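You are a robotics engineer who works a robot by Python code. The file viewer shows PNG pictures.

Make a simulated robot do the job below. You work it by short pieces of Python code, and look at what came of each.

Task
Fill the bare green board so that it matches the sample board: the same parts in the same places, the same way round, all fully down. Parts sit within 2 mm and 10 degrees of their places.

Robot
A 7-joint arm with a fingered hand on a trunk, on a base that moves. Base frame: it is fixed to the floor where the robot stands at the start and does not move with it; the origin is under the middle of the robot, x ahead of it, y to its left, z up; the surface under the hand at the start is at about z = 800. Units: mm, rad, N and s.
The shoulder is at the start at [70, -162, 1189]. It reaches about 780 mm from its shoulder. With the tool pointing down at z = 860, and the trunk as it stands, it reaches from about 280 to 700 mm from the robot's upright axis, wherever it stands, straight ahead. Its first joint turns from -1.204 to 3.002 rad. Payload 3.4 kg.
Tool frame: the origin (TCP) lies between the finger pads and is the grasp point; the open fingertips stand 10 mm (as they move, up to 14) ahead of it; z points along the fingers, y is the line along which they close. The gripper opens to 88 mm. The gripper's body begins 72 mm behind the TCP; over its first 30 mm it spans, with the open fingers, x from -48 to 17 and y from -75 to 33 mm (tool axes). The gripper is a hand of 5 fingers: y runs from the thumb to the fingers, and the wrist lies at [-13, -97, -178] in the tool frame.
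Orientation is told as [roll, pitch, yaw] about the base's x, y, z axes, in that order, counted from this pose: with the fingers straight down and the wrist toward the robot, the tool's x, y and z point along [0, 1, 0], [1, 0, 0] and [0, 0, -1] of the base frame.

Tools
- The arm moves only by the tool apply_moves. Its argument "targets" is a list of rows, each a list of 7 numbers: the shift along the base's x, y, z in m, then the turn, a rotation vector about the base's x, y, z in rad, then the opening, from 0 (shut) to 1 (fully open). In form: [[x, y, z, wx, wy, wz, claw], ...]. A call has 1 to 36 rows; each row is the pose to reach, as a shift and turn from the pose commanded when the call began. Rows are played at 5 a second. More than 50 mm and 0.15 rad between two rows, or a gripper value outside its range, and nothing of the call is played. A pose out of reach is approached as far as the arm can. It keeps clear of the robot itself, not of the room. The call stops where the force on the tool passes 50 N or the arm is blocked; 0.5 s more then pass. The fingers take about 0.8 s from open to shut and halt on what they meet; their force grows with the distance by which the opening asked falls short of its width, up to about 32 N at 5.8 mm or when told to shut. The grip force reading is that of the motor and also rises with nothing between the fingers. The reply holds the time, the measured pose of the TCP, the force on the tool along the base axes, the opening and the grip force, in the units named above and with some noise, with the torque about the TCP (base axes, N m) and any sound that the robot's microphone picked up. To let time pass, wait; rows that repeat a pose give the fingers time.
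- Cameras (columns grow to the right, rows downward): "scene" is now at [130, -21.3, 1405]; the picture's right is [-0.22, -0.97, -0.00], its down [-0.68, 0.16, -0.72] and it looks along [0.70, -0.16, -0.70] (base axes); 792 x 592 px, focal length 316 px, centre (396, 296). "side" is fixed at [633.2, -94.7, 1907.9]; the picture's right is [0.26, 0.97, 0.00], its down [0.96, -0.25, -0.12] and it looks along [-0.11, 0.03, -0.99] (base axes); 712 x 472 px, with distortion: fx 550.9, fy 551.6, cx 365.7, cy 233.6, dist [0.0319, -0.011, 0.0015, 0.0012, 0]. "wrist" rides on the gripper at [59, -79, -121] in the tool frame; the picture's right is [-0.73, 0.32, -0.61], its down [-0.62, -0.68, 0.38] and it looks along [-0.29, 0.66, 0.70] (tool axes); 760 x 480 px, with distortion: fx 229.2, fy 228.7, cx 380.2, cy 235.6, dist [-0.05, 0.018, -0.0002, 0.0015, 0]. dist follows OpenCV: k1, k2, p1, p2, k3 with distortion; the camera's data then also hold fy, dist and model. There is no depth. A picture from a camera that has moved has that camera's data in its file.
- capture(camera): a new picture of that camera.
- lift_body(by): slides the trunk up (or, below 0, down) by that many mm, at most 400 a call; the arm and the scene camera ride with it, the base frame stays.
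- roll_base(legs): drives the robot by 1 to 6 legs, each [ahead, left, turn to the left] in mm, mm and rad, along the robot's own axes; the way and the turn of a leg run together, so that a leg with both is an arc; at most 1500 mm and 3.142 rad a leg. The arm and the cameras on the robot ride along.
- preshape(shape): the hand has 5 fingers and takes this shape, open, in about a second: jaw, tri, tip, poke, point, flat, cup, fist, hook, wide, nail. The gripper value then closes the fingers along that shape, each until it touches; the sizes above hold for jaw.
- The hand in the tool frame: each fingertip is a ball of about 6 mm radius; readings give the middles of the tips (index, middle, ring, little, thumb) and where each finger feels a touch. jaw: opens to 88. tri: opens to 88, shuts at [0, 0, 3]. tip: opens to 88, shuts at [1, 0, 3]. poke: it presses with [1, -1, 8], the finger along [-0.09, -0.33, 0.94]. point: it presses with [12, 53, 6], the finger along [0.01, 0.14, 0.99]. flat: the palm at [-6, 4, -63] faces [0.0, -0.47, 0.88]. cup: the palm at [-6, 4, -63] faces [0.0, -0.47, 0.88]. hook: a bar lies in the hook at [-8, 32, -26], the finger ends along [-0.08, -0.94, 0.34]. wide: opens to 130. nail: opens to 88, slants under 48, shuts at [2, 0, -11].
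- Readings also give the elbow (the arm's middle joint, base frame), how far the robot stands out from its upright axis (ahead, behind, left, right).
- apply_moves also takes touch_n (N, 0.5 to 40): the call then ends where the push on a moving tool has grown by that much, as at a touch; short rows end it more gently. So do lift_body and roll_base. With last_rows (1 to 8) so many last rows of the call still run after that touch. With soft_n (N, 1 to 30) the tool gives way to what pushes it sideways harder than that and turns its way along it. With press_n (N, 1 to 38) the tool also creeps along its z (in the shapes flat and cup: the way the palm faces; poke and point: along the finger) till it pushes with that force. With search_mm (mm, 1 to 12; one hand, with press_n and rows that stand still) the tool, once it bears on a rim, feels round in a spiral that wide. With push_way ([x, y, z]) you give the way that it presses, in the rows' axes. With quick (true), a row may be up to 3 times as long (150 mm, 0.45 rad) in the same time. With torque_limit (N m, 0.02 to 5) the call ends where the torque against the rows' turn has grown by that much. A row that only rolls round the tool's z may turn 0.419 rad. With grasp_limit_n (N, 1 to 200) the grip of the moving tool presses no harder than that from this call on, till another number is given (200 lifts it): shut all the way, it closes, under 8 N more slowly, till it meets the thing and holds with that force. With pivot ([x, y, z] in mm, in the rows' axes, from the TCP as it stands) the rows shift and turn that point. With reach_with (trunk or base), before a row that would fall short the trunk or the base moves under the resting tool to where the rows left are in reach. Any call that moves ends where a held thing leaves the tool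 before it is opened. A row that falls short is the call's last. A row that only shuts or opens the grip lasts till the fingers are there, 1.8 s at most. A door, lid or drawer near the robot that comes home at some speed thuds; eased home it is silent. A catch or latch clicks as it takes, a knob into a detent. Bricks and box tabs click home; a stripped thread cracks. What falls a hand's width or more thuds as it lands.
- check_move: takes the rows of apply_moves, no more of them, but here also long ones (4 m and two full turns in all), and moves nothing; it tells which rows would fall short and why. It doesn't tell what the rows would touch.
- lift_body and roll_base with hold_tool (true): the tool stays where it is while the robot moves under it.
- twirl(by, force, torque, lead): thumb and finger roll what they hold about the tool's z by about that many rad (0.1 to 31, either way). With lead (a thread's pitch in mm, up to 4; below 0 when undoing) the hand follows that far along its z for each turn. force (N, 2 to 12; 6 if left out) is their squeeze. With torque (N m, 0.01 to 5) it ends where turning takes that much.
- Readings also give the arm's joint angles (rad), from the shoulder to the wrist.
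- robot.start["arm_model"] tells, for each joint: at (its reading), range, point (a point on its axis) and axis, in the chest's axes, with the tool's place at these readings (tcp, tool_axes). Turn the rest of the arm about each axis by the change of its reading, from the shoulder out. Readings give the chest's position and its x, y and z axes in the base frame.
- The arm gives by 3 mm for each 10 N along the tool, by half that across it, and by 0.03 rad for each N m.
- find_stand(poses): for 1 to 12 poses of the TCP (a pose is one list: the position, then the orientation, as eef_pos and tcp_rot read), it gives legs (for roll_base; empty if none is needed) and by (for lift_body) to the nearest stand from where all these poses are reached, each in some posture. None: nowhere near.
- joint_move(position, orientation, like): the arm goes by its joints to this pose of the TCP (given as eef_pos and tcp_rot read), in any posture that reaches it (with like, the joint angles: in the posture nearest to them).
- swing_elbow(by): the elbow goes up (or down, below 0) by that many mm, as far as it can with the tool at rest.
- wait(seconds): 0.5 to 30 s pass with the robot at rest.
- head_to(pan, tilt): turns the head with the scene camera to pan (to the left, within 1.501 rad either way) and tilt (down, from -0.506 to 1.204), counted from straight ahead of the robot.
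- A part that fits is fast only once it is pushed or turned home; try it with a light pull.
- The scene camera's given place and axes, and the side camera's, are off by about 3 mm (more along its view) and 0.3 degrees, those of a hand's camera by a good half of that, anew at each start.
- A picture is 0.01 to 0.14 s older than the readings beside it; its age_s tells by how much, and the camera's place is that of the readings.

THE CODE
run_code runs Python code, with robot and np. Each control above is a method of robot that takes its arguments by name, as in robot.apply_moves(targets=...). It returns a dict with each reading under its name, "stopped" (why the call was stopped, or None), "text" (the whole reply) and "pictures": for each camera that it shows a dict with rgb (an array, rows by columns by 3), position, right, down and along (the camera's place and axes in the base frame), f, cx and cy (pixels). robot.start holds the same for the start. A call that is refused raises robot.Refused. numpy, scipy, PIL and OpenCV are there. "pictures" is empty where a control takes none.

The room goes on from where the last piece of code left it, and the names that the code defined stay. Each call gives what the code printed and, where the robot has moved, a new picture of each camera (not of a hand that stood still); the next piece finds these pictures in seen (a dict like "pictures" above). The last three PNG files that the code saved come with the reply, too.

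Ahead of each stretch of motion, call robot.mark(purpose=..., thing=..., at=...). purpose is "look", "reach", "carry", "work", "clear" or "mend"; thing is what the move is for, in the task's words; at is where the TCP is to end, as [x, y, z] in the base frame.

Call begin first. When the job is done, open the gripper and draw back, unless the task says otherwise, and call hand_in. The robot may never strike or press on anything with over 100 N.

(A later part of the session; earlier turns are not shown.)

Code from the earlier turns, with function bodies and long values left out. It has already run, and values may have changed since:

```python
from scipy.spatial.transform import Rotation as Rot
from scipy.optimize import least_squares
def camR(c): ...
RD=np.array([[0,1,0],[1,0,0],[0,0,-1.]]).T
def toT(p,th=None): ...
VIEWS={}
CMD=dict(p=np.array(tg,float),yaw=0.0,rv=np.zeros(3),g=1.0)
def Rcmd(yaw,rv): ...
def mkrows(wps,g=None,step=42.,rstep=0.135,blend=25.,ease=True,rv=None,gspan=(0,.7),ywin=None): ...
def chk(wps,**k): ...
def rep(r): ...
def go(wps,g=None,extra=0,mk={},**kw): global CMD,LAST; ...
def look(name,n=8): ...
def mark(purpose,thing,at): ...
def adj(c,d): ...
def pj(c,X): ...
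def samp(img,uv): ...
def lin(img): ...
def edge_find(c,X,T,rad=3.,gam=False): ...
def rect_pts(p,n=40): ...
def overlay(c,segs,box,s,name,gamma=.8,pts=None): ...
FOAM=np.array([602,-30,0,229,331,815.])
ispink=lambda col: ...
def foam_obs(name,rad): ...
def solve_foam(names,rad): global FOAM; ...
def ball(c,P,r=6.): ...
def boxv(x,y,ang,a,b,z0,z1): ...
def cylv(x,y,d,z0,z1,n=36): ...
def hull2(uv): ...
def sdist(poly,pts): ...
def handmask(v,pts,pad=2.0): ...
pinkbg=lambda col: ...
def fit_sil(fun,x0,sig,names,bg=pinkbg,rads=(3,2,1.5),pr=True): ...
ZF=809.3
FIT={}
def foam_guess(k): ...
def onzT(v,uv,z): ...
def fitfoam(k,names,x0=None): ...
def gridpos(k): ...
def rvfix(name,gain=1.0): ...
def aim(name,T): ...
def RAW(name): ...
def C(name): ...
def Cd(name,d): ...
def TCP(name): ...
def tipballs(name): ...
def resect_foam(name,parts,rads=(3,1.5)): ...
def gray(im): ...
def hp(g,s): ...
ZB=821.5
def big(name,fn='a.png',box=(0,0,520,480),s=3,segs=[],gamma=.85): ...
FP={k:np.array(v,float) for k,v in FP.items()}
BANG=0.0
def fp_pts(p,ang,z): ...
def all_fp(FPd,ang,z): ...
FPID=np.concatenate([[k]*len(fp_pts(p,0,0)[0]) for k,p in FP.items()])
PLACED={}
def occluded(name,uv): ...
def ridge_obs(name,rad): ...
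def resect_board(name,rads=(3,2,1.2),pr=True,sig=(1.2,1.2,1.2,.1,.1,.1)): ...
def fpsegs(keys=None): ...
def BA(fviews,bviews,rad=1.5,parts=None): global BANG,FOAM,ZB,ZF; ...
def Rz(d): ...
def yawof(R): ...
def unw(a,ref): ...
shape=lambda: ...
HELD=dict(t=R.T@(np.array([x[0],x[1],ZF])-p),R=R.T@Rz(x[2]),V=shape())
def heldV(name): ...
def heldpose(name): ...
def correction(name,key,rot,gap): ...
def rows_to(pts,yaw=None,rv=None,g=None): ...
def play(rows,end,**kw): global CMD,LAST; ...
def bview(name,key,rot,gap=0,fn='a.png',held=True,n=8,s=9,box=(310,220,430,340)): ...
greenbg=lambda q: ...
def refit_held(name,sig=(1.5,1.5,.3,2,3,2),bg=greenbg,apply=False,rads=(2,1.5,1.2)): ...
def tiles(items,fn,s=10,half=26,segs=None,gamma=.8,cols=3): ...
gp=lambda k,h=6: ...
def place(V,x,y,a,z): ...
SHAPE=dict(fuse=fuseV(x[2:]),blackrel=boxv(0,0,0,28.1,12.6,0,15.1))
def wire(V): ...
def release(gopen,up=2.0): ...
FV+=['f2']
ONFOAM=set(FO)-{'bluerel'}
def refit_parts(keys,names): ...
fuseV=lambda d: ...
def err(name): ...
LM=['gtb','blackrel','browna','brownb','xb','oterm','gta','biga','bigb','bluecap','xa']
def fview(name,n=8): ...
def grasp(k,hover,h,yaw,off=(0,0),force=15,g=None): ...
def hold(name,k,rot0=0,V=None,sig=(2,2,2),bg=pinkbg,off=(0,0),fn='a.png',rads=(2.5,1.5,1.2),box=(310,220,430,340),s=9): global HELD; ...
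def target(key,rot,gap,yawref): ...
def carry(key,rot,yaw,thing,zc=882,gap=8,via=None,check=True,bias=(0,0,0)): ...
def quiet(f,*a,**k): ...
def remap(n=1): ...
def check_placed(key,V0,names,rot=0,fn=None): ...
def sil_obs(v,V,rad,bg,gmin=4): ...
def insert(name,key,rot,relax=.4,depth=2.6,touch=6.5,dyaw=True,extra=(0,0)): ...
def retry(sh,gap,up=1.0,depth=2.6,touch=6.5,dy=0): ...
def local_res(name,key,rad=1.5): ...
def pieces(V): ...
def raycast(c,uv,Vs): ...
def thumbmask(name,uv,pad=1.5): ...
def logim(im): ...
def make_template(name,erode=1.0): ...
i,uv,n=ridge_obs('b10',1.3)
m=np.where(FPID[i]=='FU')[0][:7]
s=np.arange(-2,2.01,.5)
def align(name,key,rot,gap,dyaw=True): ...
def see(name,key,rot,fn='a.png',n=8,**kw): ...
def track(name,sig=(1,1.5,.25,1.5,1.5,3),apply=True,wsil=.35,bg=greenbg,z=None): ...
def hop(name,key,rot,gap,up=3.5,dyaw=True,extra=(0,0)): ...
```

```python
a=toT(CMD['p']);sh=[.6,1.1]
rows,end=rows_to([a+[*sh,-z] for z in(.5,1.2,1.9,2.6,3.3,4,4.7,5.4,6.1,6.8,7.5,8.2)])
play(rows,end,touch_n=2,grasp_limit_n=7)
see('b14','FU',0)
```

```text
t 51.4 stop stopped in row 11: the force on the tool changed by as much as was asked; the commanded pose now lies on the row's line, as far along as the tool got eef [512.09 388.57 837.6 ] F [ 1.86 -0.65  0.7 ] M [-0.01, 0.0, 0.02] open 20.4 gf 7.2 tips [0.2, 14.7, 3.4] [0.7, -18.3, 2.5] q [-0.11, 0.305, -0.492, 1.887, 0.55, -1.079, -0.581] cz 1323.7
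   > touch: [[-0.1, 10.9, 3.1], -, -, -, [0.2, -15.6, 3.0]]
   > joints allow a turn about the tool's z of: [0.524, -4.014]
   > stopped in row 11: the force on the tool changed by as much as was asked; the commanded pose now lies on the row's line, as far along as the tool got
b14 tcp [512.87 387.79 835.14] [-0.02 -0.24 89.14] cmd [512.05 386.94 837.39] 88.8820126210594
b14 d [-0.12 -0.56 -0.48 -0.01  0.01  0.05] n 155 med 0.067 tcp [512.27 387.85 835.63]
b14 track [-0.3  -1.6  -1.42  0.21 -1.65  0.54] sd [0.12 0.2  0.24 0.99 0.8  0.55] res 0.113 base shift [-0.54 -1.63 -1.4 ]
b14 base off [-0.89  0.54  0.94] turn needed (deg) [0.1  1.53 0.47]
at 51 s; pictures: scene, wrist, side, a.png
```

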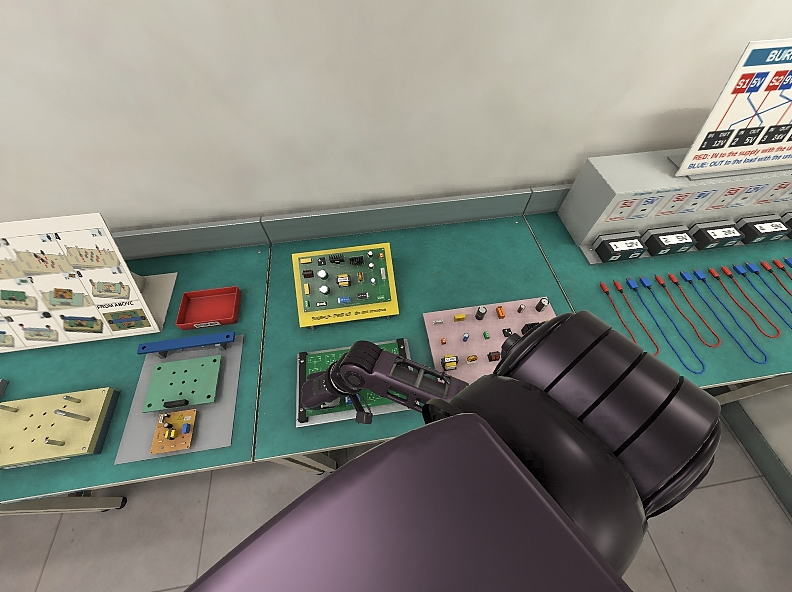

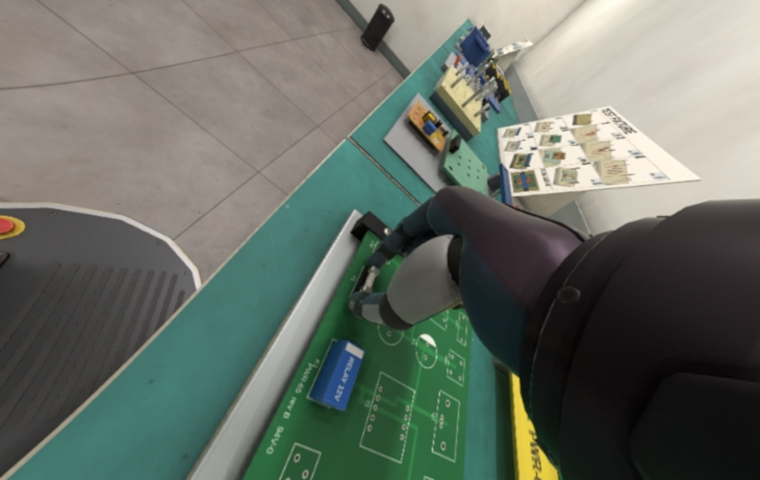

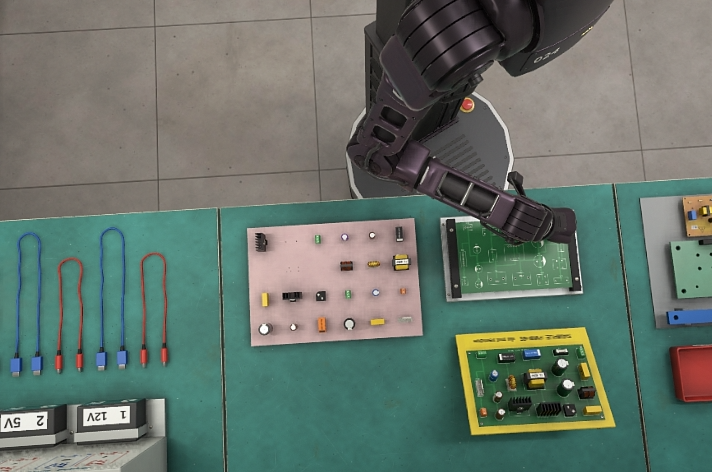

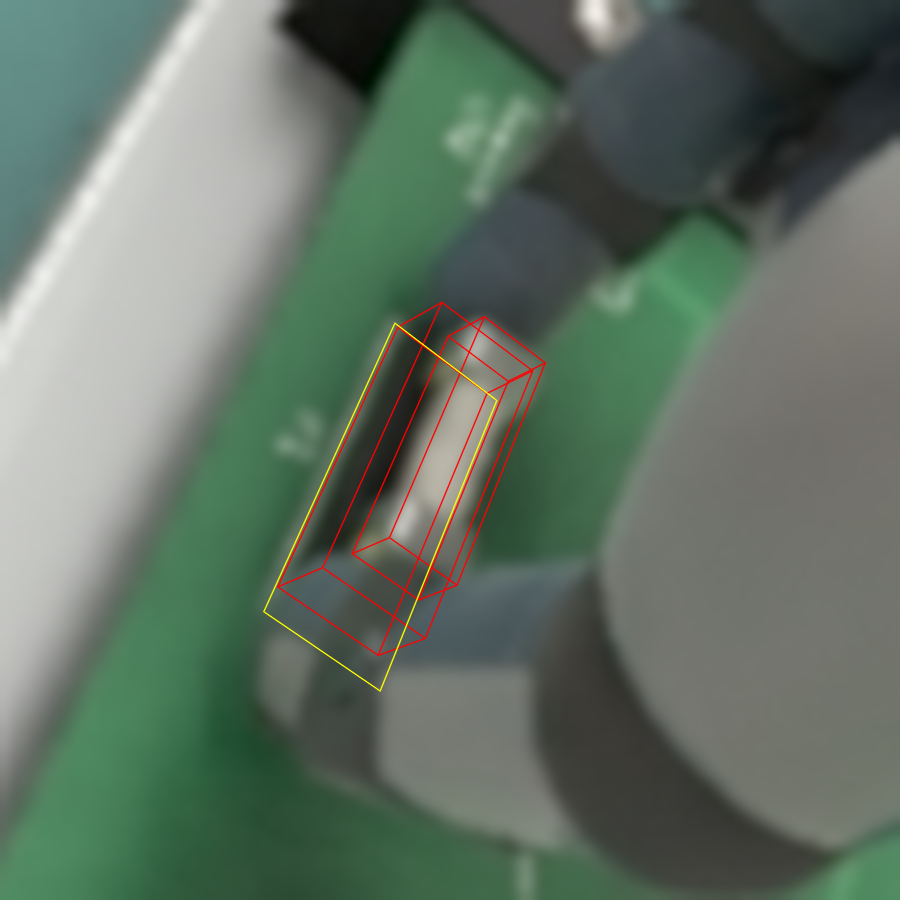

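```python
mark('work','fuse holder',(*FP['FU'][:2],ZB+11.5))
CMD['p'][2]=TCP('b14')[0][2]
a=toT(CMD['p'])
play(*rows_to([a+[.7,-.3,-z] for z in(.6,1.3,2.0,2.0)]))
see('b15','FU',0)
```

```text
t 52.2 stop None eef [512.62 388.48 837.1 ] F [0.04 1.33 4.1 ] M [-0.01, 0.03, -0.02] open 20.4 gf 6.7 tips [0.2, 14.7, 3.4] [0.7, -18.3, 2.5] q [-0.108, 0.305, -0.49, 1.883, 0.555, -1.075, -0.585] cz 1323.7
   > touch: [[0.1, 11.2, 3.2], -, -, -, [1.2, -15.5, 4.2]]
   > joints allow a turn about the tool's z of: [0.524, -4.014]
b15 tcp [513.38 386.71 835.22] [-0.05 -0.27 89.13] cmd [512.75 386.64 833.63] 88.8820126210594
b15 d [-0.15 -0.93  0.52 -0.05  0.01  0.03] n 152 med 0.075 tcp [512.78 387.75 835.15]
b15 track [-0.33 -1.23 -1.43  0.25 -0.9   0.73] sd [0.12 0.21 0.25 1.05 0.8  0.61] res 0.131 base shift [-0.48 -1.26 -1.42]
b15 base off [-0.44  0.82  0.48] turn needed (deg) [0.06 0.78 0.68]
at 52 s; pictures: scene, wrist, side, a.png
```

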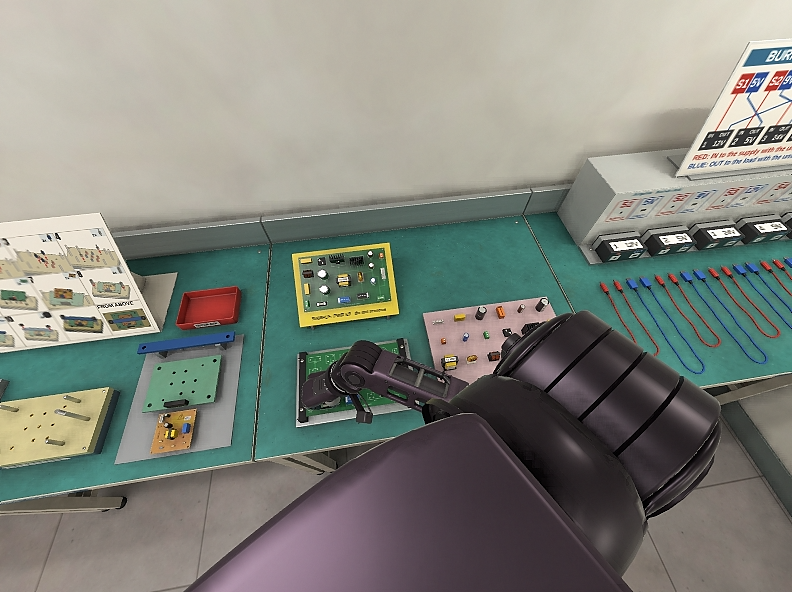

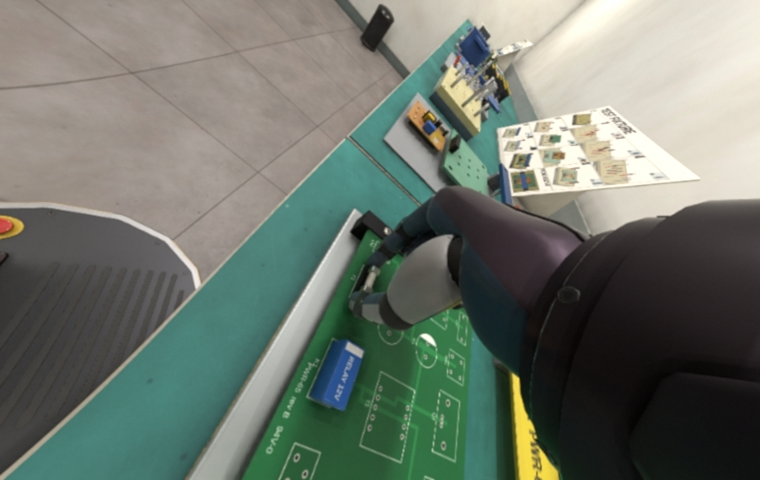

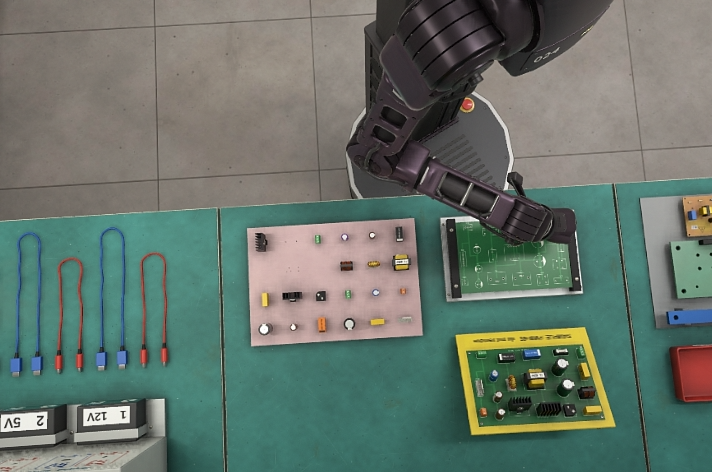

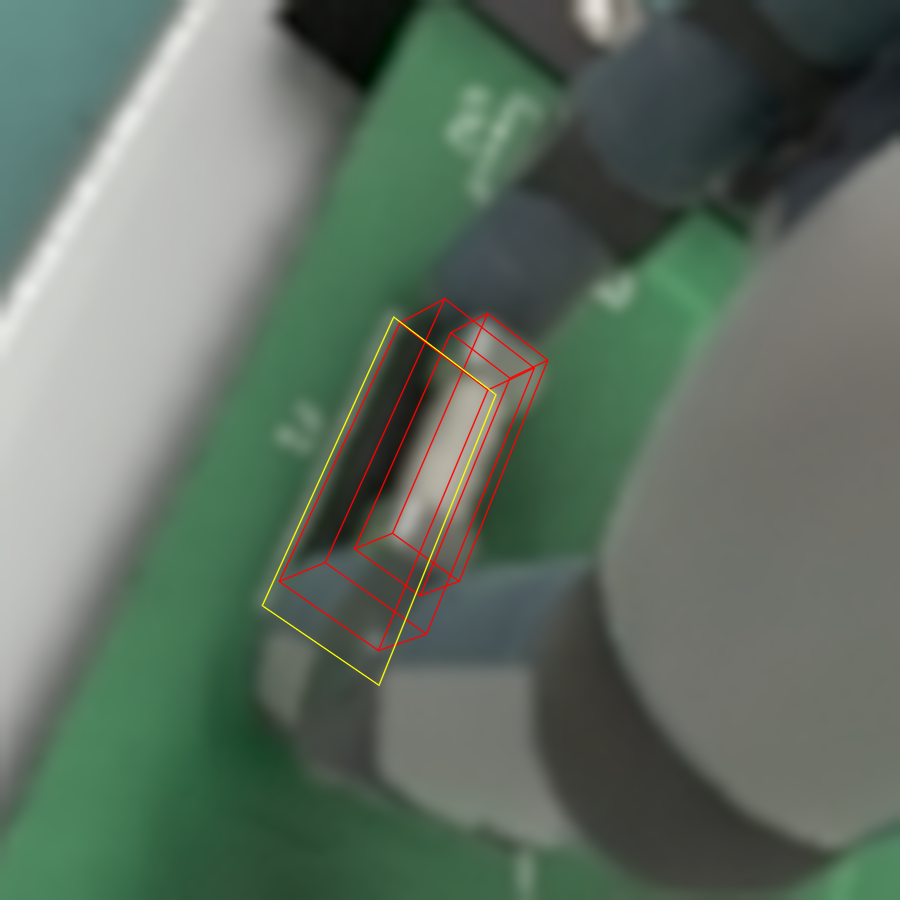

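```python
mark('clear','fuse holder',(*FP['FU'][:2],880))
release(.36,2.0)
c=look('b16');c['placed']=dict(PLACED);c['held']=heldV('b15');resect_board('b16')
PLACED['FU']=place(SHAPE['fuse'],*FP['FU'][:2],BANG,ZB)
overlay(C('b16'),wire(PLACED['FU']),(320,230,420,330),9,'b.png',.7)
HOFF=np.array([.3,1.2,0])
def gpose(k,yaw,h,off=(0,0)):
    yw=yaw+FOAM[2];return np.r_[np.r_[gridpos(k)+off,ZF+h]-Rz(yw)@RD@HOFF,yw]
def hover(k,yaw,h,g,thing,zc=880,via=None,off=(0,0),above=22,gspan=(.25,.8)):
    T=gpose(k,yaw,h,off);mark('reach',thing,T);a=toT(CMD['p'])
    wps=[(a[0],a[1],zc,CMD['yaw'])]+(via or [])+[(T[0],T[1],max(zc,T[2]+above+18),T[3]),T+[0,0,above,0]]
    rows,end=mkrows(wps,g,blend=25,gspan=gspan);t=robot.check_move(targets=rows)['text'].split('\n')[0];print(len(rows),t)
    if 'every row' not in t:return None
    return play(rows,end)
SHAPE['blackrel']=boxv(0,0,0,28.4,12.8,0,15.1)
if hover('blackrel',180,14.5,.42,'black relay'):
    fview('f3');overlay(C('f3'),wire(place(SHAPE['blackrel'],*gridpos('blackrel'),FOAM[2],ZF))+tipballs('f3'),(300,220,420,340),9,'a.png')
```

```text
t 53.1 stop None eef [512.48 386.1  835.4 ] F [0.55 0.31 0.8 ] M [0.01, 0.0, 0.0] open 29.8 gf 0.1 tips [1.3, 20.3, 2.8] [-0.5, -23.3, 3.0] q [-0.11, 0.307, -0.492, 1.887, 0.553, -1.079, -0.581] cz 1323.6
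   > touch: [[2.8, 21.8, 10.2], -, -, -, -]
   > joints allow a turn about the tool's z of: [0.524, -4.014]
b16 tcp [512.07 386.74 834.85] [-0.08 -0.12 89.2 ] cmd [512.75 386.64 835.63] 88.8820126210594
b16 d [0.25 0.01 0.08 0.   0.01 0.  ] n 149 med 0.073 tcp [512.26 386.85 834.93]
16 every row is in reach
t 56.8 stop None eef [516.67 101.3  848.1 ] F [0.37 0.18 0.2 ] M [0.0, 0.03, -0.01] open 37.0 gf 0.0 tips [0.0, 25.1, 2.4] [-0.1, -25.1, 1.6] q [0.265, 1.166, -1.105, 1.843, 1.501, -1.279, -2.155] cz 1322.6
   > joints allow a turn about the tool's z of: [3.84, -1.745]
f3 tcp [518.51 102.81 848.93] [  -0.09    0.12 -179.64] cmd [516.34 103.14 847.22] 180.19484229307125
f3 d [ 0.55  0.06  0.12  0.02 -0.18  0.01] tcp [518.17 103.65 849.42] edges [33, 0, 0, 17]
at 57 s; pictures: scene, wrist, side, b.png, a.png
```

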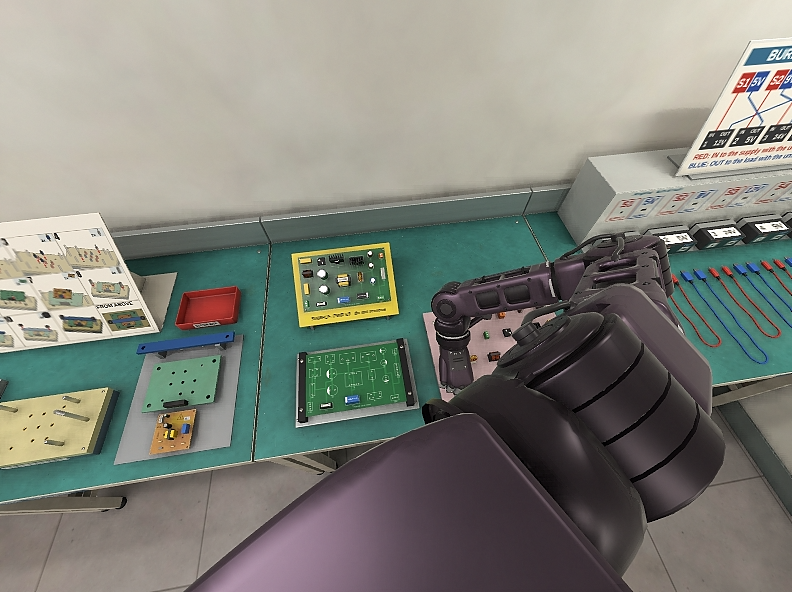

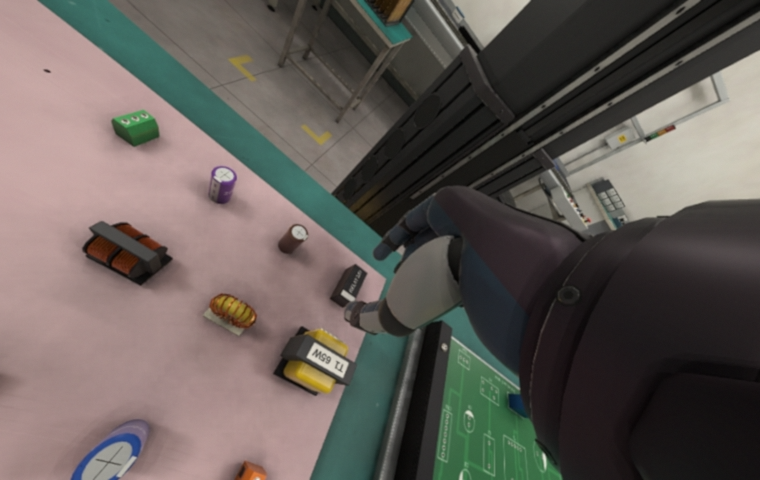

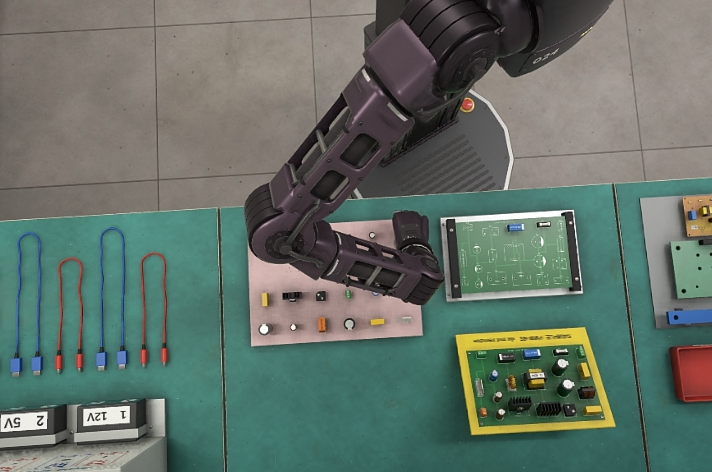

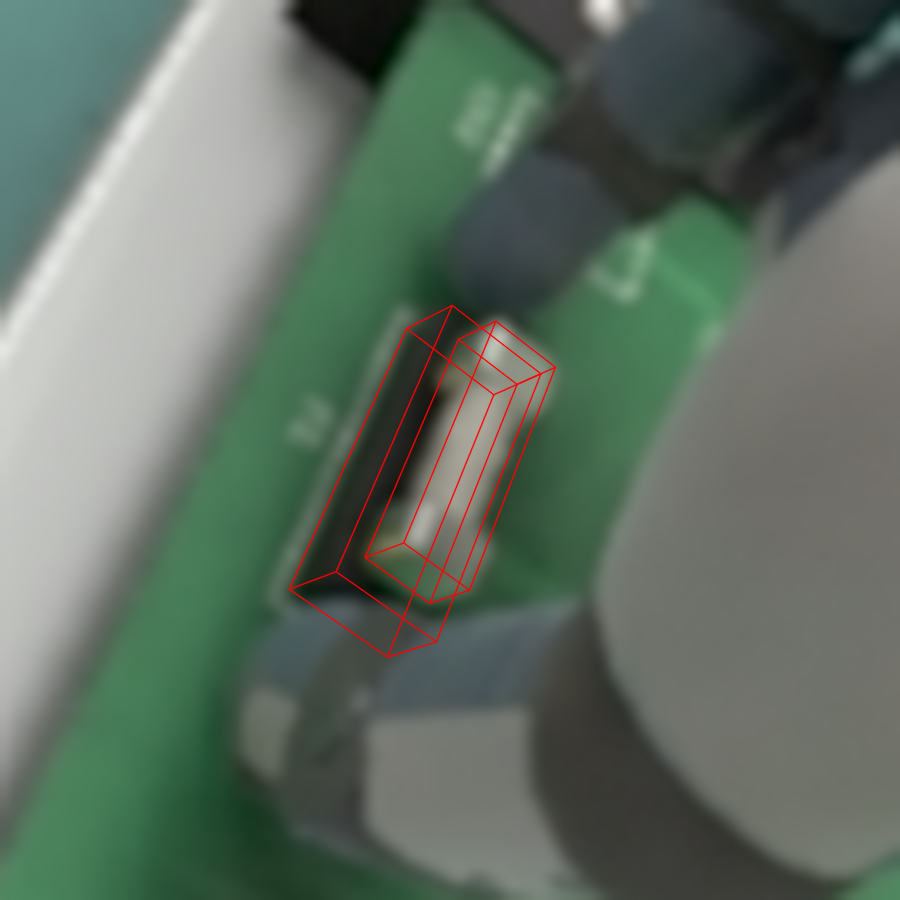

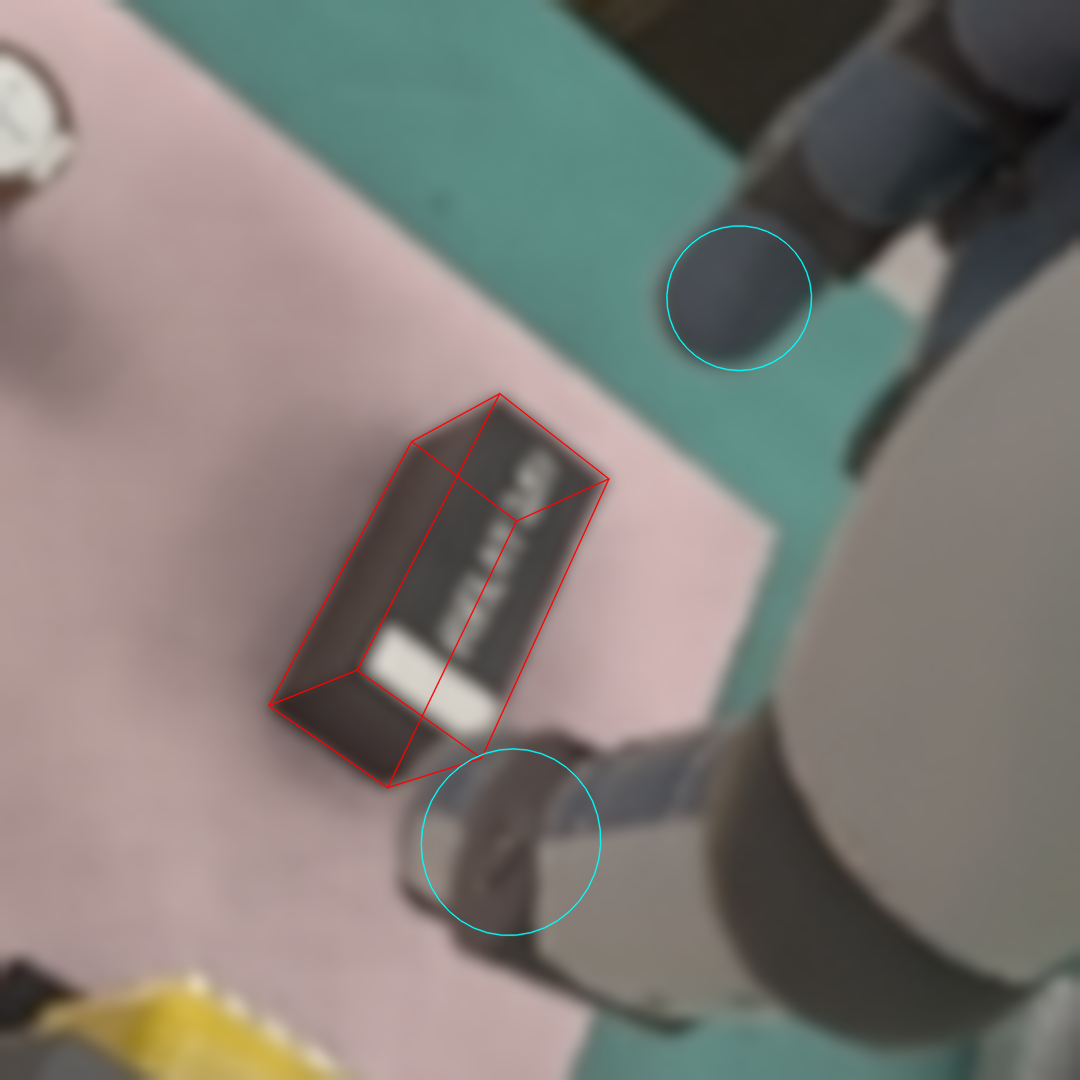

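```python
VIEWS['f3']['placed']=dict(PLACED);BV=['side','w1','b1','b5','b7','b14','f3']
BA(FV,BV,1.5);BA(FV,BV,1.3)
def prehold(name,k,V=None,sig=(.3,.3,.4),off=(0,0),bg=pinkbg,fn=None):
    "template of the part as it stands in the foam, seen from the hover"
    global HELD
    V=SHAPE[k] if V is None else V;g=gridpos(k)+off
    x=fit_sil(lambda x:place(V,x[0],x[1],x[2],ZF),[*g,FOAM[2]],sig,[name],bg=bg,rads=(2,1.5));p,R=TCP(name)
    HELD=dict(t=R.T@(np.array([x[0],x[1],ZF])-p),R=R.T@Rz(x[2]),V=V,k=k,ref=name,world=x);print('off grid',x-np.r_[g,FOAM[2]])
    make_template(name)
    if fn:overlay(C(name),wire(heldV(name))+tipballs(name),(300,220,420,340),9,fn)
def grasp(k,hov,h,yaw,off=(0,0),force=9,g=None,gain=.5):
    T=gpose(k,yaw,h,off);T[:2]+=HELD['world'][:2]-gridpos(k)-off;e=err(hov);a=T-gain*e;print('hover err',e)
    rows,end=mkrows([a],g,step=9,gspan=(0,.5));rows+=[rows[-1][:6]+[0.]]*2;end['g']=0.
    return play(rows,end,grasp_limit_n=force)
def posthold(name,fn='a.png',sig=(.7,.7,.2,1,1,1.5),box=(320,230,420,330),s=9,wsil=.25):
    x=HELD['world'];p,R=TCP(name);HELD['t0']=R.T@(np.array([x[0],x[1],ZF])-p);HELD['R0']=R.T@Rz(x[2])
    track(name,sig=sig,bg=pinkbg,wsil=wsil);make_template(name);HELD['ref']=name;ONFOAM.discard(HELD['k']);print('in tool',HELD['t'])
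    overlay(C(name),wire(heldV(name))+tipballs(name),box,s,fn,.7)
prehold('f3','blackrel')
grasp('blackrel','f3',14.5,180,g=.385)
fview('h3');posthold('h3')
```

```text
wrist [ 0.04 -0.14  0.08  0.11 -0.09  0.06 -0.54 -0.51] sd [0.9  0.64 1.06 0.06 0.05 0.05 0.16 0.21]
side [ 0.27 -0.33  0.01 -0.08  0.16  0.09 -0.41 -0.37] foam [600.16 -32.45   0.18 232.72 336.71 810.38] ZB 823.72 1.49 ang 0.137
side:535/0.25 | w0:145/0.12[-0.7 -0.2  0.4] | w1:291/0.15[-0.1  0.3  0. ] | w2:11/0.03[ 0.  0. -0.] | f1:102/0.09[ 0.8 -0.1 -0.1] | g1:91/0.10[ 0.7 -0.3 -0.8] | h1:93/0.09[0.4 1.8 0.3] | f2:74/0.13[-1.2 -0.3 -0.4] | h2:71/0.13[-0.7  0.2  0.5] | f3:146/0.17[0.5 0.2 0.7] | b1:258/0.13[ 0.4 -0.3  0.8] | b5:237/0.14[-0.2 -0.6 -0.1] | b7:171/0.16[ 0.1 -0.4 -0.8] | b14:155/0.13[ 0.1 -0.4 -0.5]
wrist [ 0.02 -0.12  0.02  0.1  -0.1   0.06 -0.56 -0.51] sd [0.9  0.64 1.06 0.06 0.05 0.05 0.16 0.2 ]
side [ 0.31 -0.29 -0.08 -0.08  0.16  0.1  -0.41 -0.38] foam [600.14 -32.47   0.19 232.75 336.75 810.38] ZB 823.92 1.49 ang 0.149
side:532/0.23 | w0:145/0.12[-0.7 -0.2  0.4] | w1:290/0.15[-0.1  0.2 -0.1] | w2:11/0.05[-0.  0. -0.] | f1:102/0.10[ 0.8 -0.1 -0.1] | g1:91/0.09[ 0.7 -0.3 -0.7] | h1:92/0.10[0.3 1.9 0.4] | f2:74/0.13[-1.2 -0.3 -0.4] | h2:73/0.15[-0.8  0.3  0.5] | f3:185/0.20[0.4 0.2 0.8] | b1:253/0.15[ 0.4 -0.4  0.8] | b5:236/0.15[-0.2 -0.6 -0.1] | b7:173/0.17[ 0.1 -0.4 -0.9] | b14:156/0.12[ 0.2 -0.4 -0.6]
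    f3:113/0.15
off grid [ 0.09 -0.27  0.02]
hover err [1.53 0.34 1.41 0.21]
t 59.5 stop None eef [515.71 103.05 823.9 ] F [-0.41  0.02  1.3 ] M [-0.01, 0.0, -0.02] open 22.6 gf 8.9 tips [-0.4, 17.6, 4.5] [-0.1, -19.2, 2.6] q [0.253, 1.108, -1.117, 1.754, 1.477, -1.258, -2.194] cz 1322.6
   > mean force: [-0.56, 0.02, -0.09]
   > touch: [[0.0, 13.8, 3.9], -, -, -, [-0.3, -15.6, 1.7]]
   > joints allow a turn about the tool's z of: [4.014, -1.745]
h3 tcp [515.68 103.68 823.62] [  -0.19    0.06 -179.7 ] cmd [515.91 102.62 824.18] 180.08500928635112
h3 d [ 0.96  0.09 -1.14  0.18  0.13 -0.09] tcp [516.7  104.08 824.61] edges [28, 0, 0, 11]
h3 track [-0.13  0.06  0.02  0.61  0.95  0.37] sd [0.1  0.14 0.18 0.33 0.39 0.22] res 0.055 base shift [ 0.03 -0.03  0.  ]
in tool [ 1.65  1.26 14.22]
at 59 s; pictures: scene, wrist, side, a.png
```

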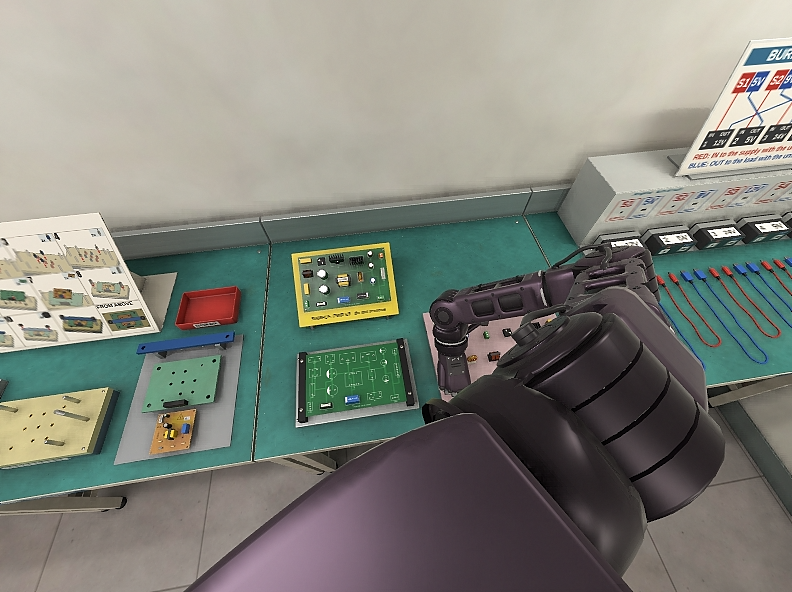

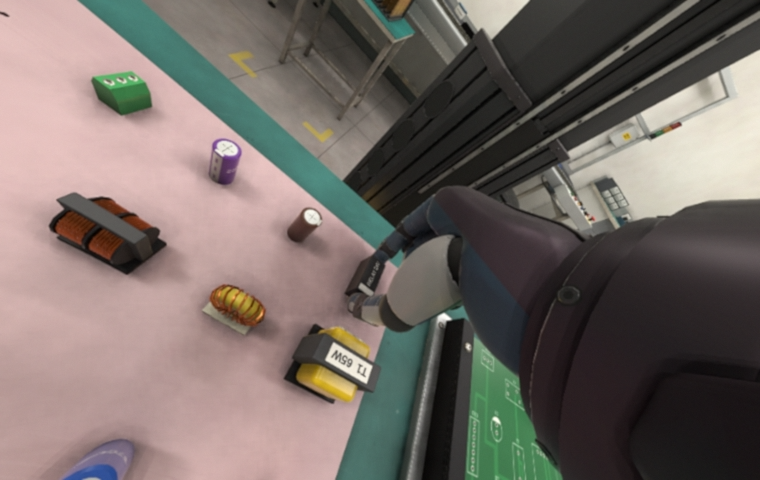

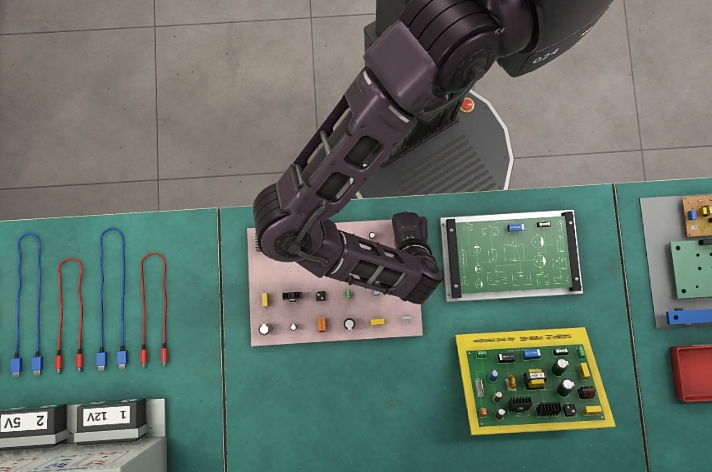

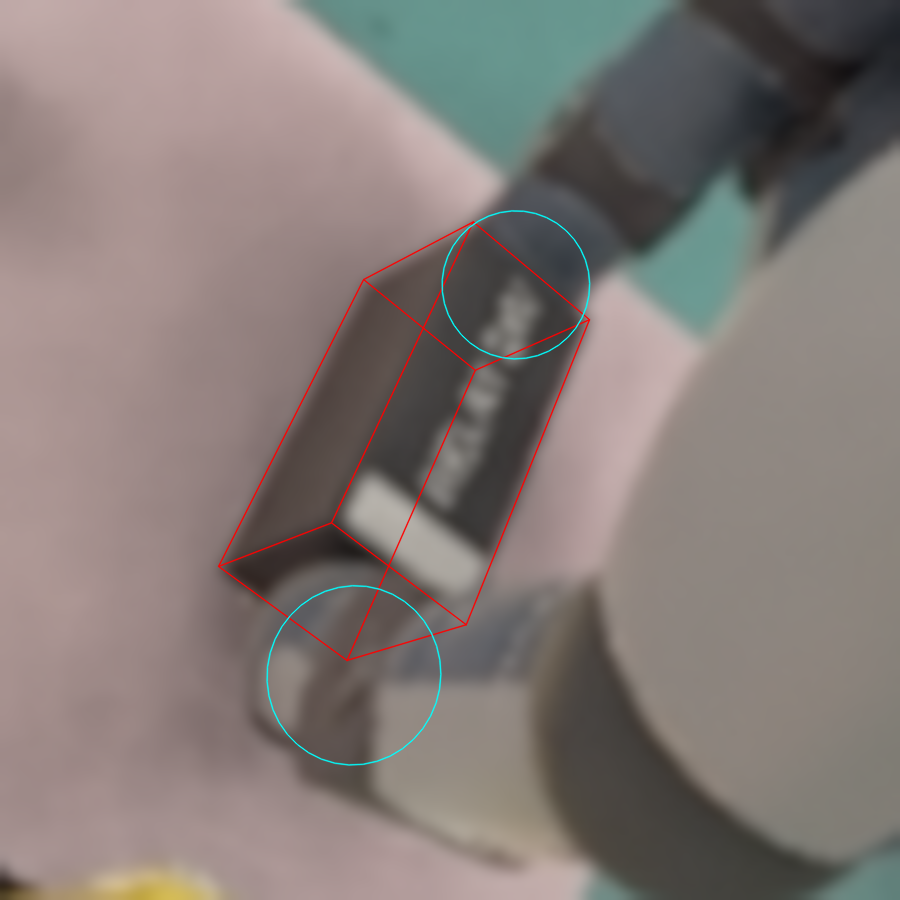

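```python
def resect_foam(name,parts,rads=(3,1.5)):
  VIEWS[name]['placed']=dict(PLACED);XB,_=all_fp(FP,BANG,ZB)
  for rad in rads:
    i,uv,n=foam_obs(name,rad);X,T=rect_pts(FOAM);ib,ub,nb=ridge_obs(name,min(rad,1.5))
    obs=[(FIT[k][1],sil_obs(name,FIT[k][1],rad,pinkbg)) for k in parts];obs=[o for o in obs if len(o[1])>5]
    def res(d):
        c=Cd(name,d);return np.concatenate([((pj(c,X[i])-uv)*n).sum(1)/.4,((pj(c,XB[ib])-ub)*nb).sum(1)/.6]+[sdist(hull2(pj(c,V)),p)/1.5 for V,p in obs]+[d/[.8,.8,.8,.08,.08,.08]])
    s=least_squares(res,np.zeros(6),loss='soft_l1');VIEWS[name]['d']=s.x
  Cv=np.linalg.inv(s.jac.T@s.jac)[:3,:3];zz=camR(VIEWS[name])[:,2]
  print(name,'d',VIEWS[name]['d'],'tcp',TCP(name)[0],'edges',[int((i//40==j).sum()) for j in range(4)],'board',len(ib),'sd z',round(float(np.sqrt(zz@Cv@zz)),2))
ispink=lambda col:(col[:,0]>col[:,1]*1.08)&(col[:,0]>85)&(col[:,2]>col[:,0]*.7)
pinkbg=lambda col:(col[:,0]>col[:,1]*1.06)&(col[:,0]<col[:,1]*1.4)&(col[:,0]>75)&(abs(col[:,2]-col[:,1])<.12*col[:,1])
def foam_obs(name,rad):
    c=C(name);X,T=rect_pts(FOAM,80);uv,n,g,a,b=edge_find(c,X,T,rad)
    teal=lambda q:(q[:,1]>q[:,0]*1.05)
    ok=(g>9)&((ispink(a)&teal(b))|(ispink(b)&teal(a)))&(np.minimum(a[:,1],b[:,1])>45)
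    ok&=~handmask(VIEWS[name],uv)
    return np.where(ok)[0],uv[ok],n[ok]
_rp=rect_pts
def rect_pts(p,n=80):return _rp(p,n)
refit_parts(['gtb','browna','oterm','gta','bluecap','xb','xa','brownb','biga','bigb'],['w0','w1','w2','f1','g1','h1','f2','h2','f3'])
for nme in('f3','h3'):resect_foam(nme,[k for k in LM if k in ONFOAM])
prehold('f3','blackrel');posthold('h3',fn=None)
if carry('RK',-90,90,'black relay',gap=7.5):see('b17','RK',-90)
```

```text
gtb [ 0.2 -0. ] [ 0.16 15.61  9.86 12.03]
browna [ 0.18 -0.3 ] [12.39 22.23]
oterm [-0.12 -0.34] [ 0.2  10.41  9.75 12.56]
gta [-0.11  0.12] [ 0.19 15.94  9.59 12.51]
bluecap [-0.3  -0.36] [12.28 25.36]
xb [-0.21  0.24] [-0.2  25.21  9.66 19.02]
xa [0.07 0.02] [ 0.16  9.52 25.42 18.19]
brownb [-0.11  0.27] [12.65 24.44]
biga [-0.2   0.02] [21.45 34.73]
bigb [-0.04  0.31] [21.54 35.82]
f3 d [ 0.47  0.39  0.83 -0.09 -0.03  0.02] tcp [517.86 103.56 848.6 ] edges [40, 26, 0, 0] board 135 sd z 0.09
h3 d [ 0.75  0.74 -0.86 -0.04  0.11 -0.05] tcp [516.52 104.13 824.23] edges [34, 20, 0, 0] board 97 sd z 0.09
    f3:114/0.15
off grid [ 0.08 -0.2   0.02]
h3 track [ 0.05 -0.01  0.04  0.71  0.83  0.3 ] sd [0.1  0.14 0.18 0.33 0.39 0.22] res 0.055 base shift [ 0.18 -0.12  0.03]
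in tool [ 1.77  0.96 13.87]
18 every row is in reach
t 63.4 stop None eef [521.62 281.67 843.8 ] F [-0.04 -0.31  0.  ] M [0.0, -0.03, 0.0] open 24.1 gf 8.5 tips [0.0, 17.0, 3.0] [-0.1, -19.2, 2.6] q [0.009, 0.908, -0.873, 2.019, 0.721, -0.663, -0.257] cz 1324.1
   > touch: [[0.2, 14.1, 3.0], -, -, -, [0.0, -14.8, 1.4]]
   > joints allow a turn about the tool's z of: [1.396, -3.84]
b17 tcp [522.53 282.1  843.88] [-0.13  0.04 90.76] cmd [522.84 281.72 845.29] 90.59645704719463
b17 d [ 0.71 -0.07  0.2  -0.01  0.03  0.01] n 173 med 0.074 tcp [522.98 282.49 844.15]
b17 track [-0.09 -0.35 -0.02 -0.51 -1.03  0.22] sd [0.12 0.18 0.23 0.38 0.43 0.25] res 0.068 base shift [-0.26 -0.26  0.  ]
b17 base off [0.44 0.49 6.36] turn needed (deg) [0.17 0.25 0.02]
at 63 s; pictures: scene, wrist, side, a.png
```

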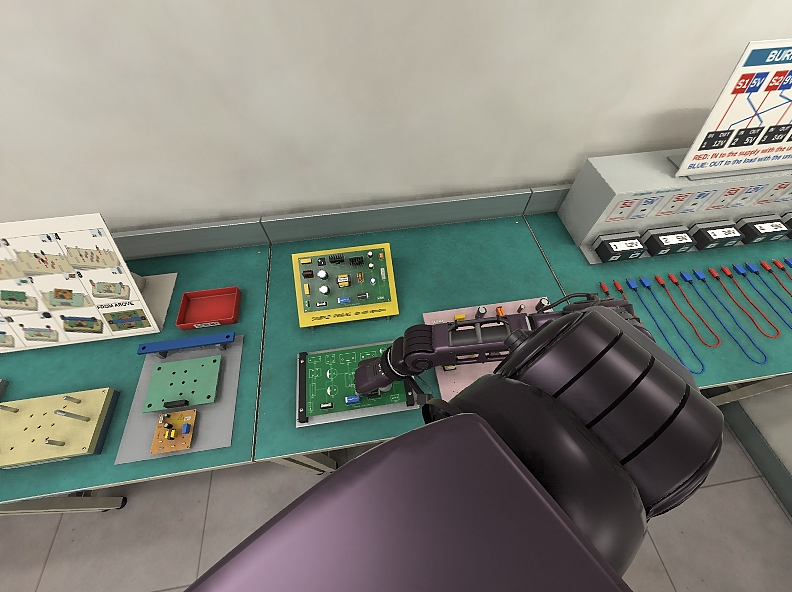

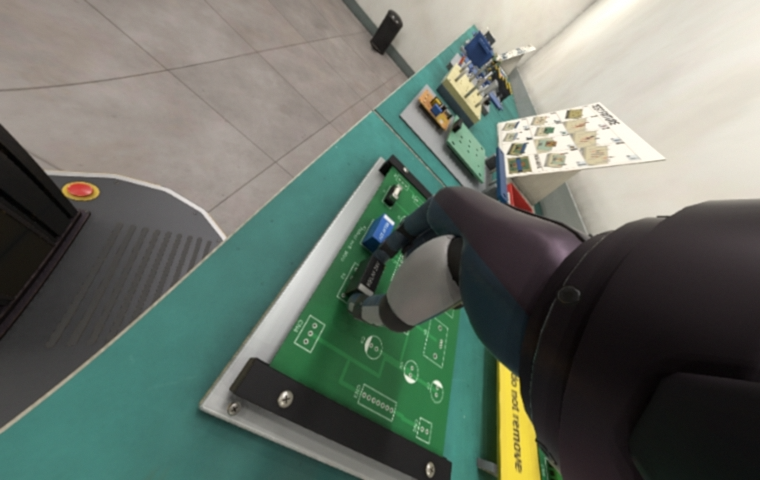

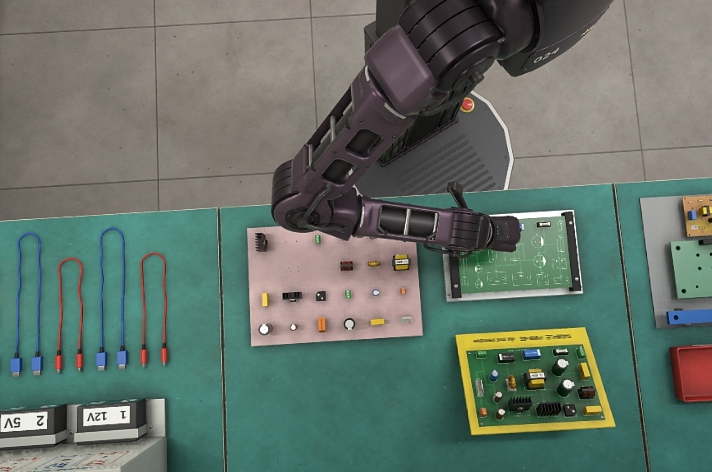

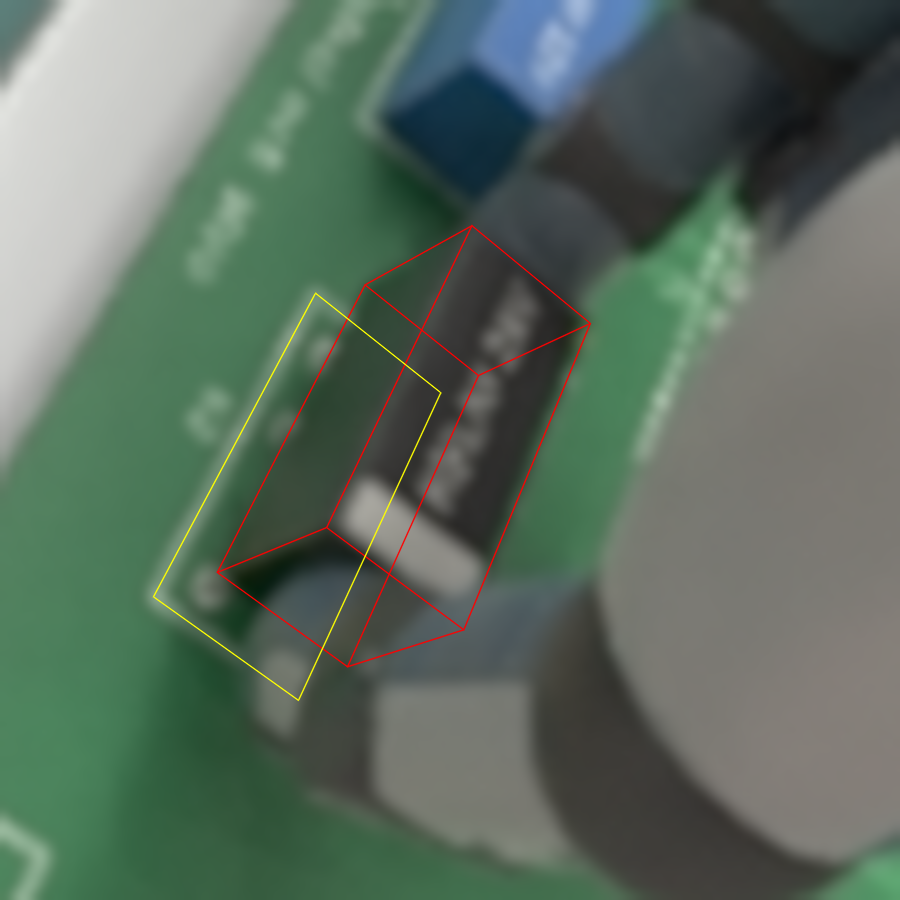

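```python
def insert(name,key,rot,depth=2.0,touch=3.0,dyaw=True,extra=(0,0),gain=1.0,stop=None):
    b,Rp=heldpose(name);off=b-np.r_[FP[key][:2],ZB];dy=np.degrees(Rot.from_matrix(Rz(rot+BANG)@Rp.T).as_rotvec()[2]) if dyaw else 0
    if abs(dy)<.4:dy=0
    a=toT(CMD['p']);p,R=TCP(name);off[:2]+=(Rp@[0,0,-3.])[:2]
    sh=-off[:2]*gain+extra-((Rz(dy)@(b-p))-(b-p))[:2];gap=off[2];print('pins off',off,'dyaw',round(dy,2),'shift',sh)
    zs=[];z=gap;zend=-depth if stop is None else stop
    while z>zend+1e-6:
        z-= (0.6 if len(zs)<1 else 1.5 if z>6.5 else .8 if z>2.4 else 1.2);zs.append(max(z,zend))
    rows,end=rows_to([(a[0]+sh[0],a[1]+sh[1],a[2]-gap+z) for z in zs],yaw=CMD['yaw']+dy)
    return play(rows,end,touch_n=touch)
def see(name,key,rot,fn='a.png',n=8,**kw):
    c=look(name,n);c['placed']=dict(PLACED);c['held']=heldV(name);resect_board(name);track(name,**kw);c['held']=heldV(name)
    if LAST['stopped']:CMD['p'][2]=.7*TCP(name)[0][2]+.3*LAST['eef_pos'][2];c['cmd']=dict(CMD)
    correction(name,key,rot,0);print('arm err',err(name))
    if fn:overlay(C(name),wire(c['held'])+[(q,(255,255,0)) for q in fpsegs([key])],(320,230,420,330),8,fn,.7)
insert('b17','RK',-90)
see('b18','RK',-90)
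```

```text
pins off [0.46 0.48 6.36] dyaw 0 shift [-0.46 -0.48]
t 65.6 stop stopped in row 8: the force on the tool changed by as much as was asked; the commanded pose now lies on the row's line, as far along as the tool got eef [522.5  281.85 841.3 ] F [ 0.88 -0.33  1.8 ] M [-0.03, 0.0, 0.05] open 24.4 gf 9.2 tips [0.0, 17.0, 3.0] [-1.0, -19.5, 2.4] q [0.009, 0.908, -0.876, 2.007, 0.724, -0.654, -0.264] cz 1324.1
   > touch: [[0.4, 12.6, 3.8], -, -, -, [0.0, -15.9, 2.0]]
   > joints allow a turn about the tool's z of: [1.396, -3.84]
   > stopped in row 8: the force on the tool changed by as much as was asked; the commanded pose now lies on the row's line, as far along as the tool got
b18 tcp [523.6  281.85 840.69] [-0.06  0.05 90.71] cmd [522.38 281.24 840.76] 90.59645704719463
b18 d [-0.24 -0.58 -0.39 -0.02  0.05  0.08] n 178 med 0.086 tcp [522.85 281.92 841.  ]
b18 track [-0.33 -0.51 -0.09 -0.42 -0.42 -0.63] sd [0.13 0.18 0.23 0.35 0.46 0.23] res 0.064 base shift [-0.39 -0.46 -0.08]
b18 base off [ 0.42 -0.28  3.29] turn needed (deg) [ 0.3  -0.41 -0.84]
arm err [ 0.47  0.68 -0.09  0.21]
at 66 s; pictures: scene, wrist, side, a.png
```

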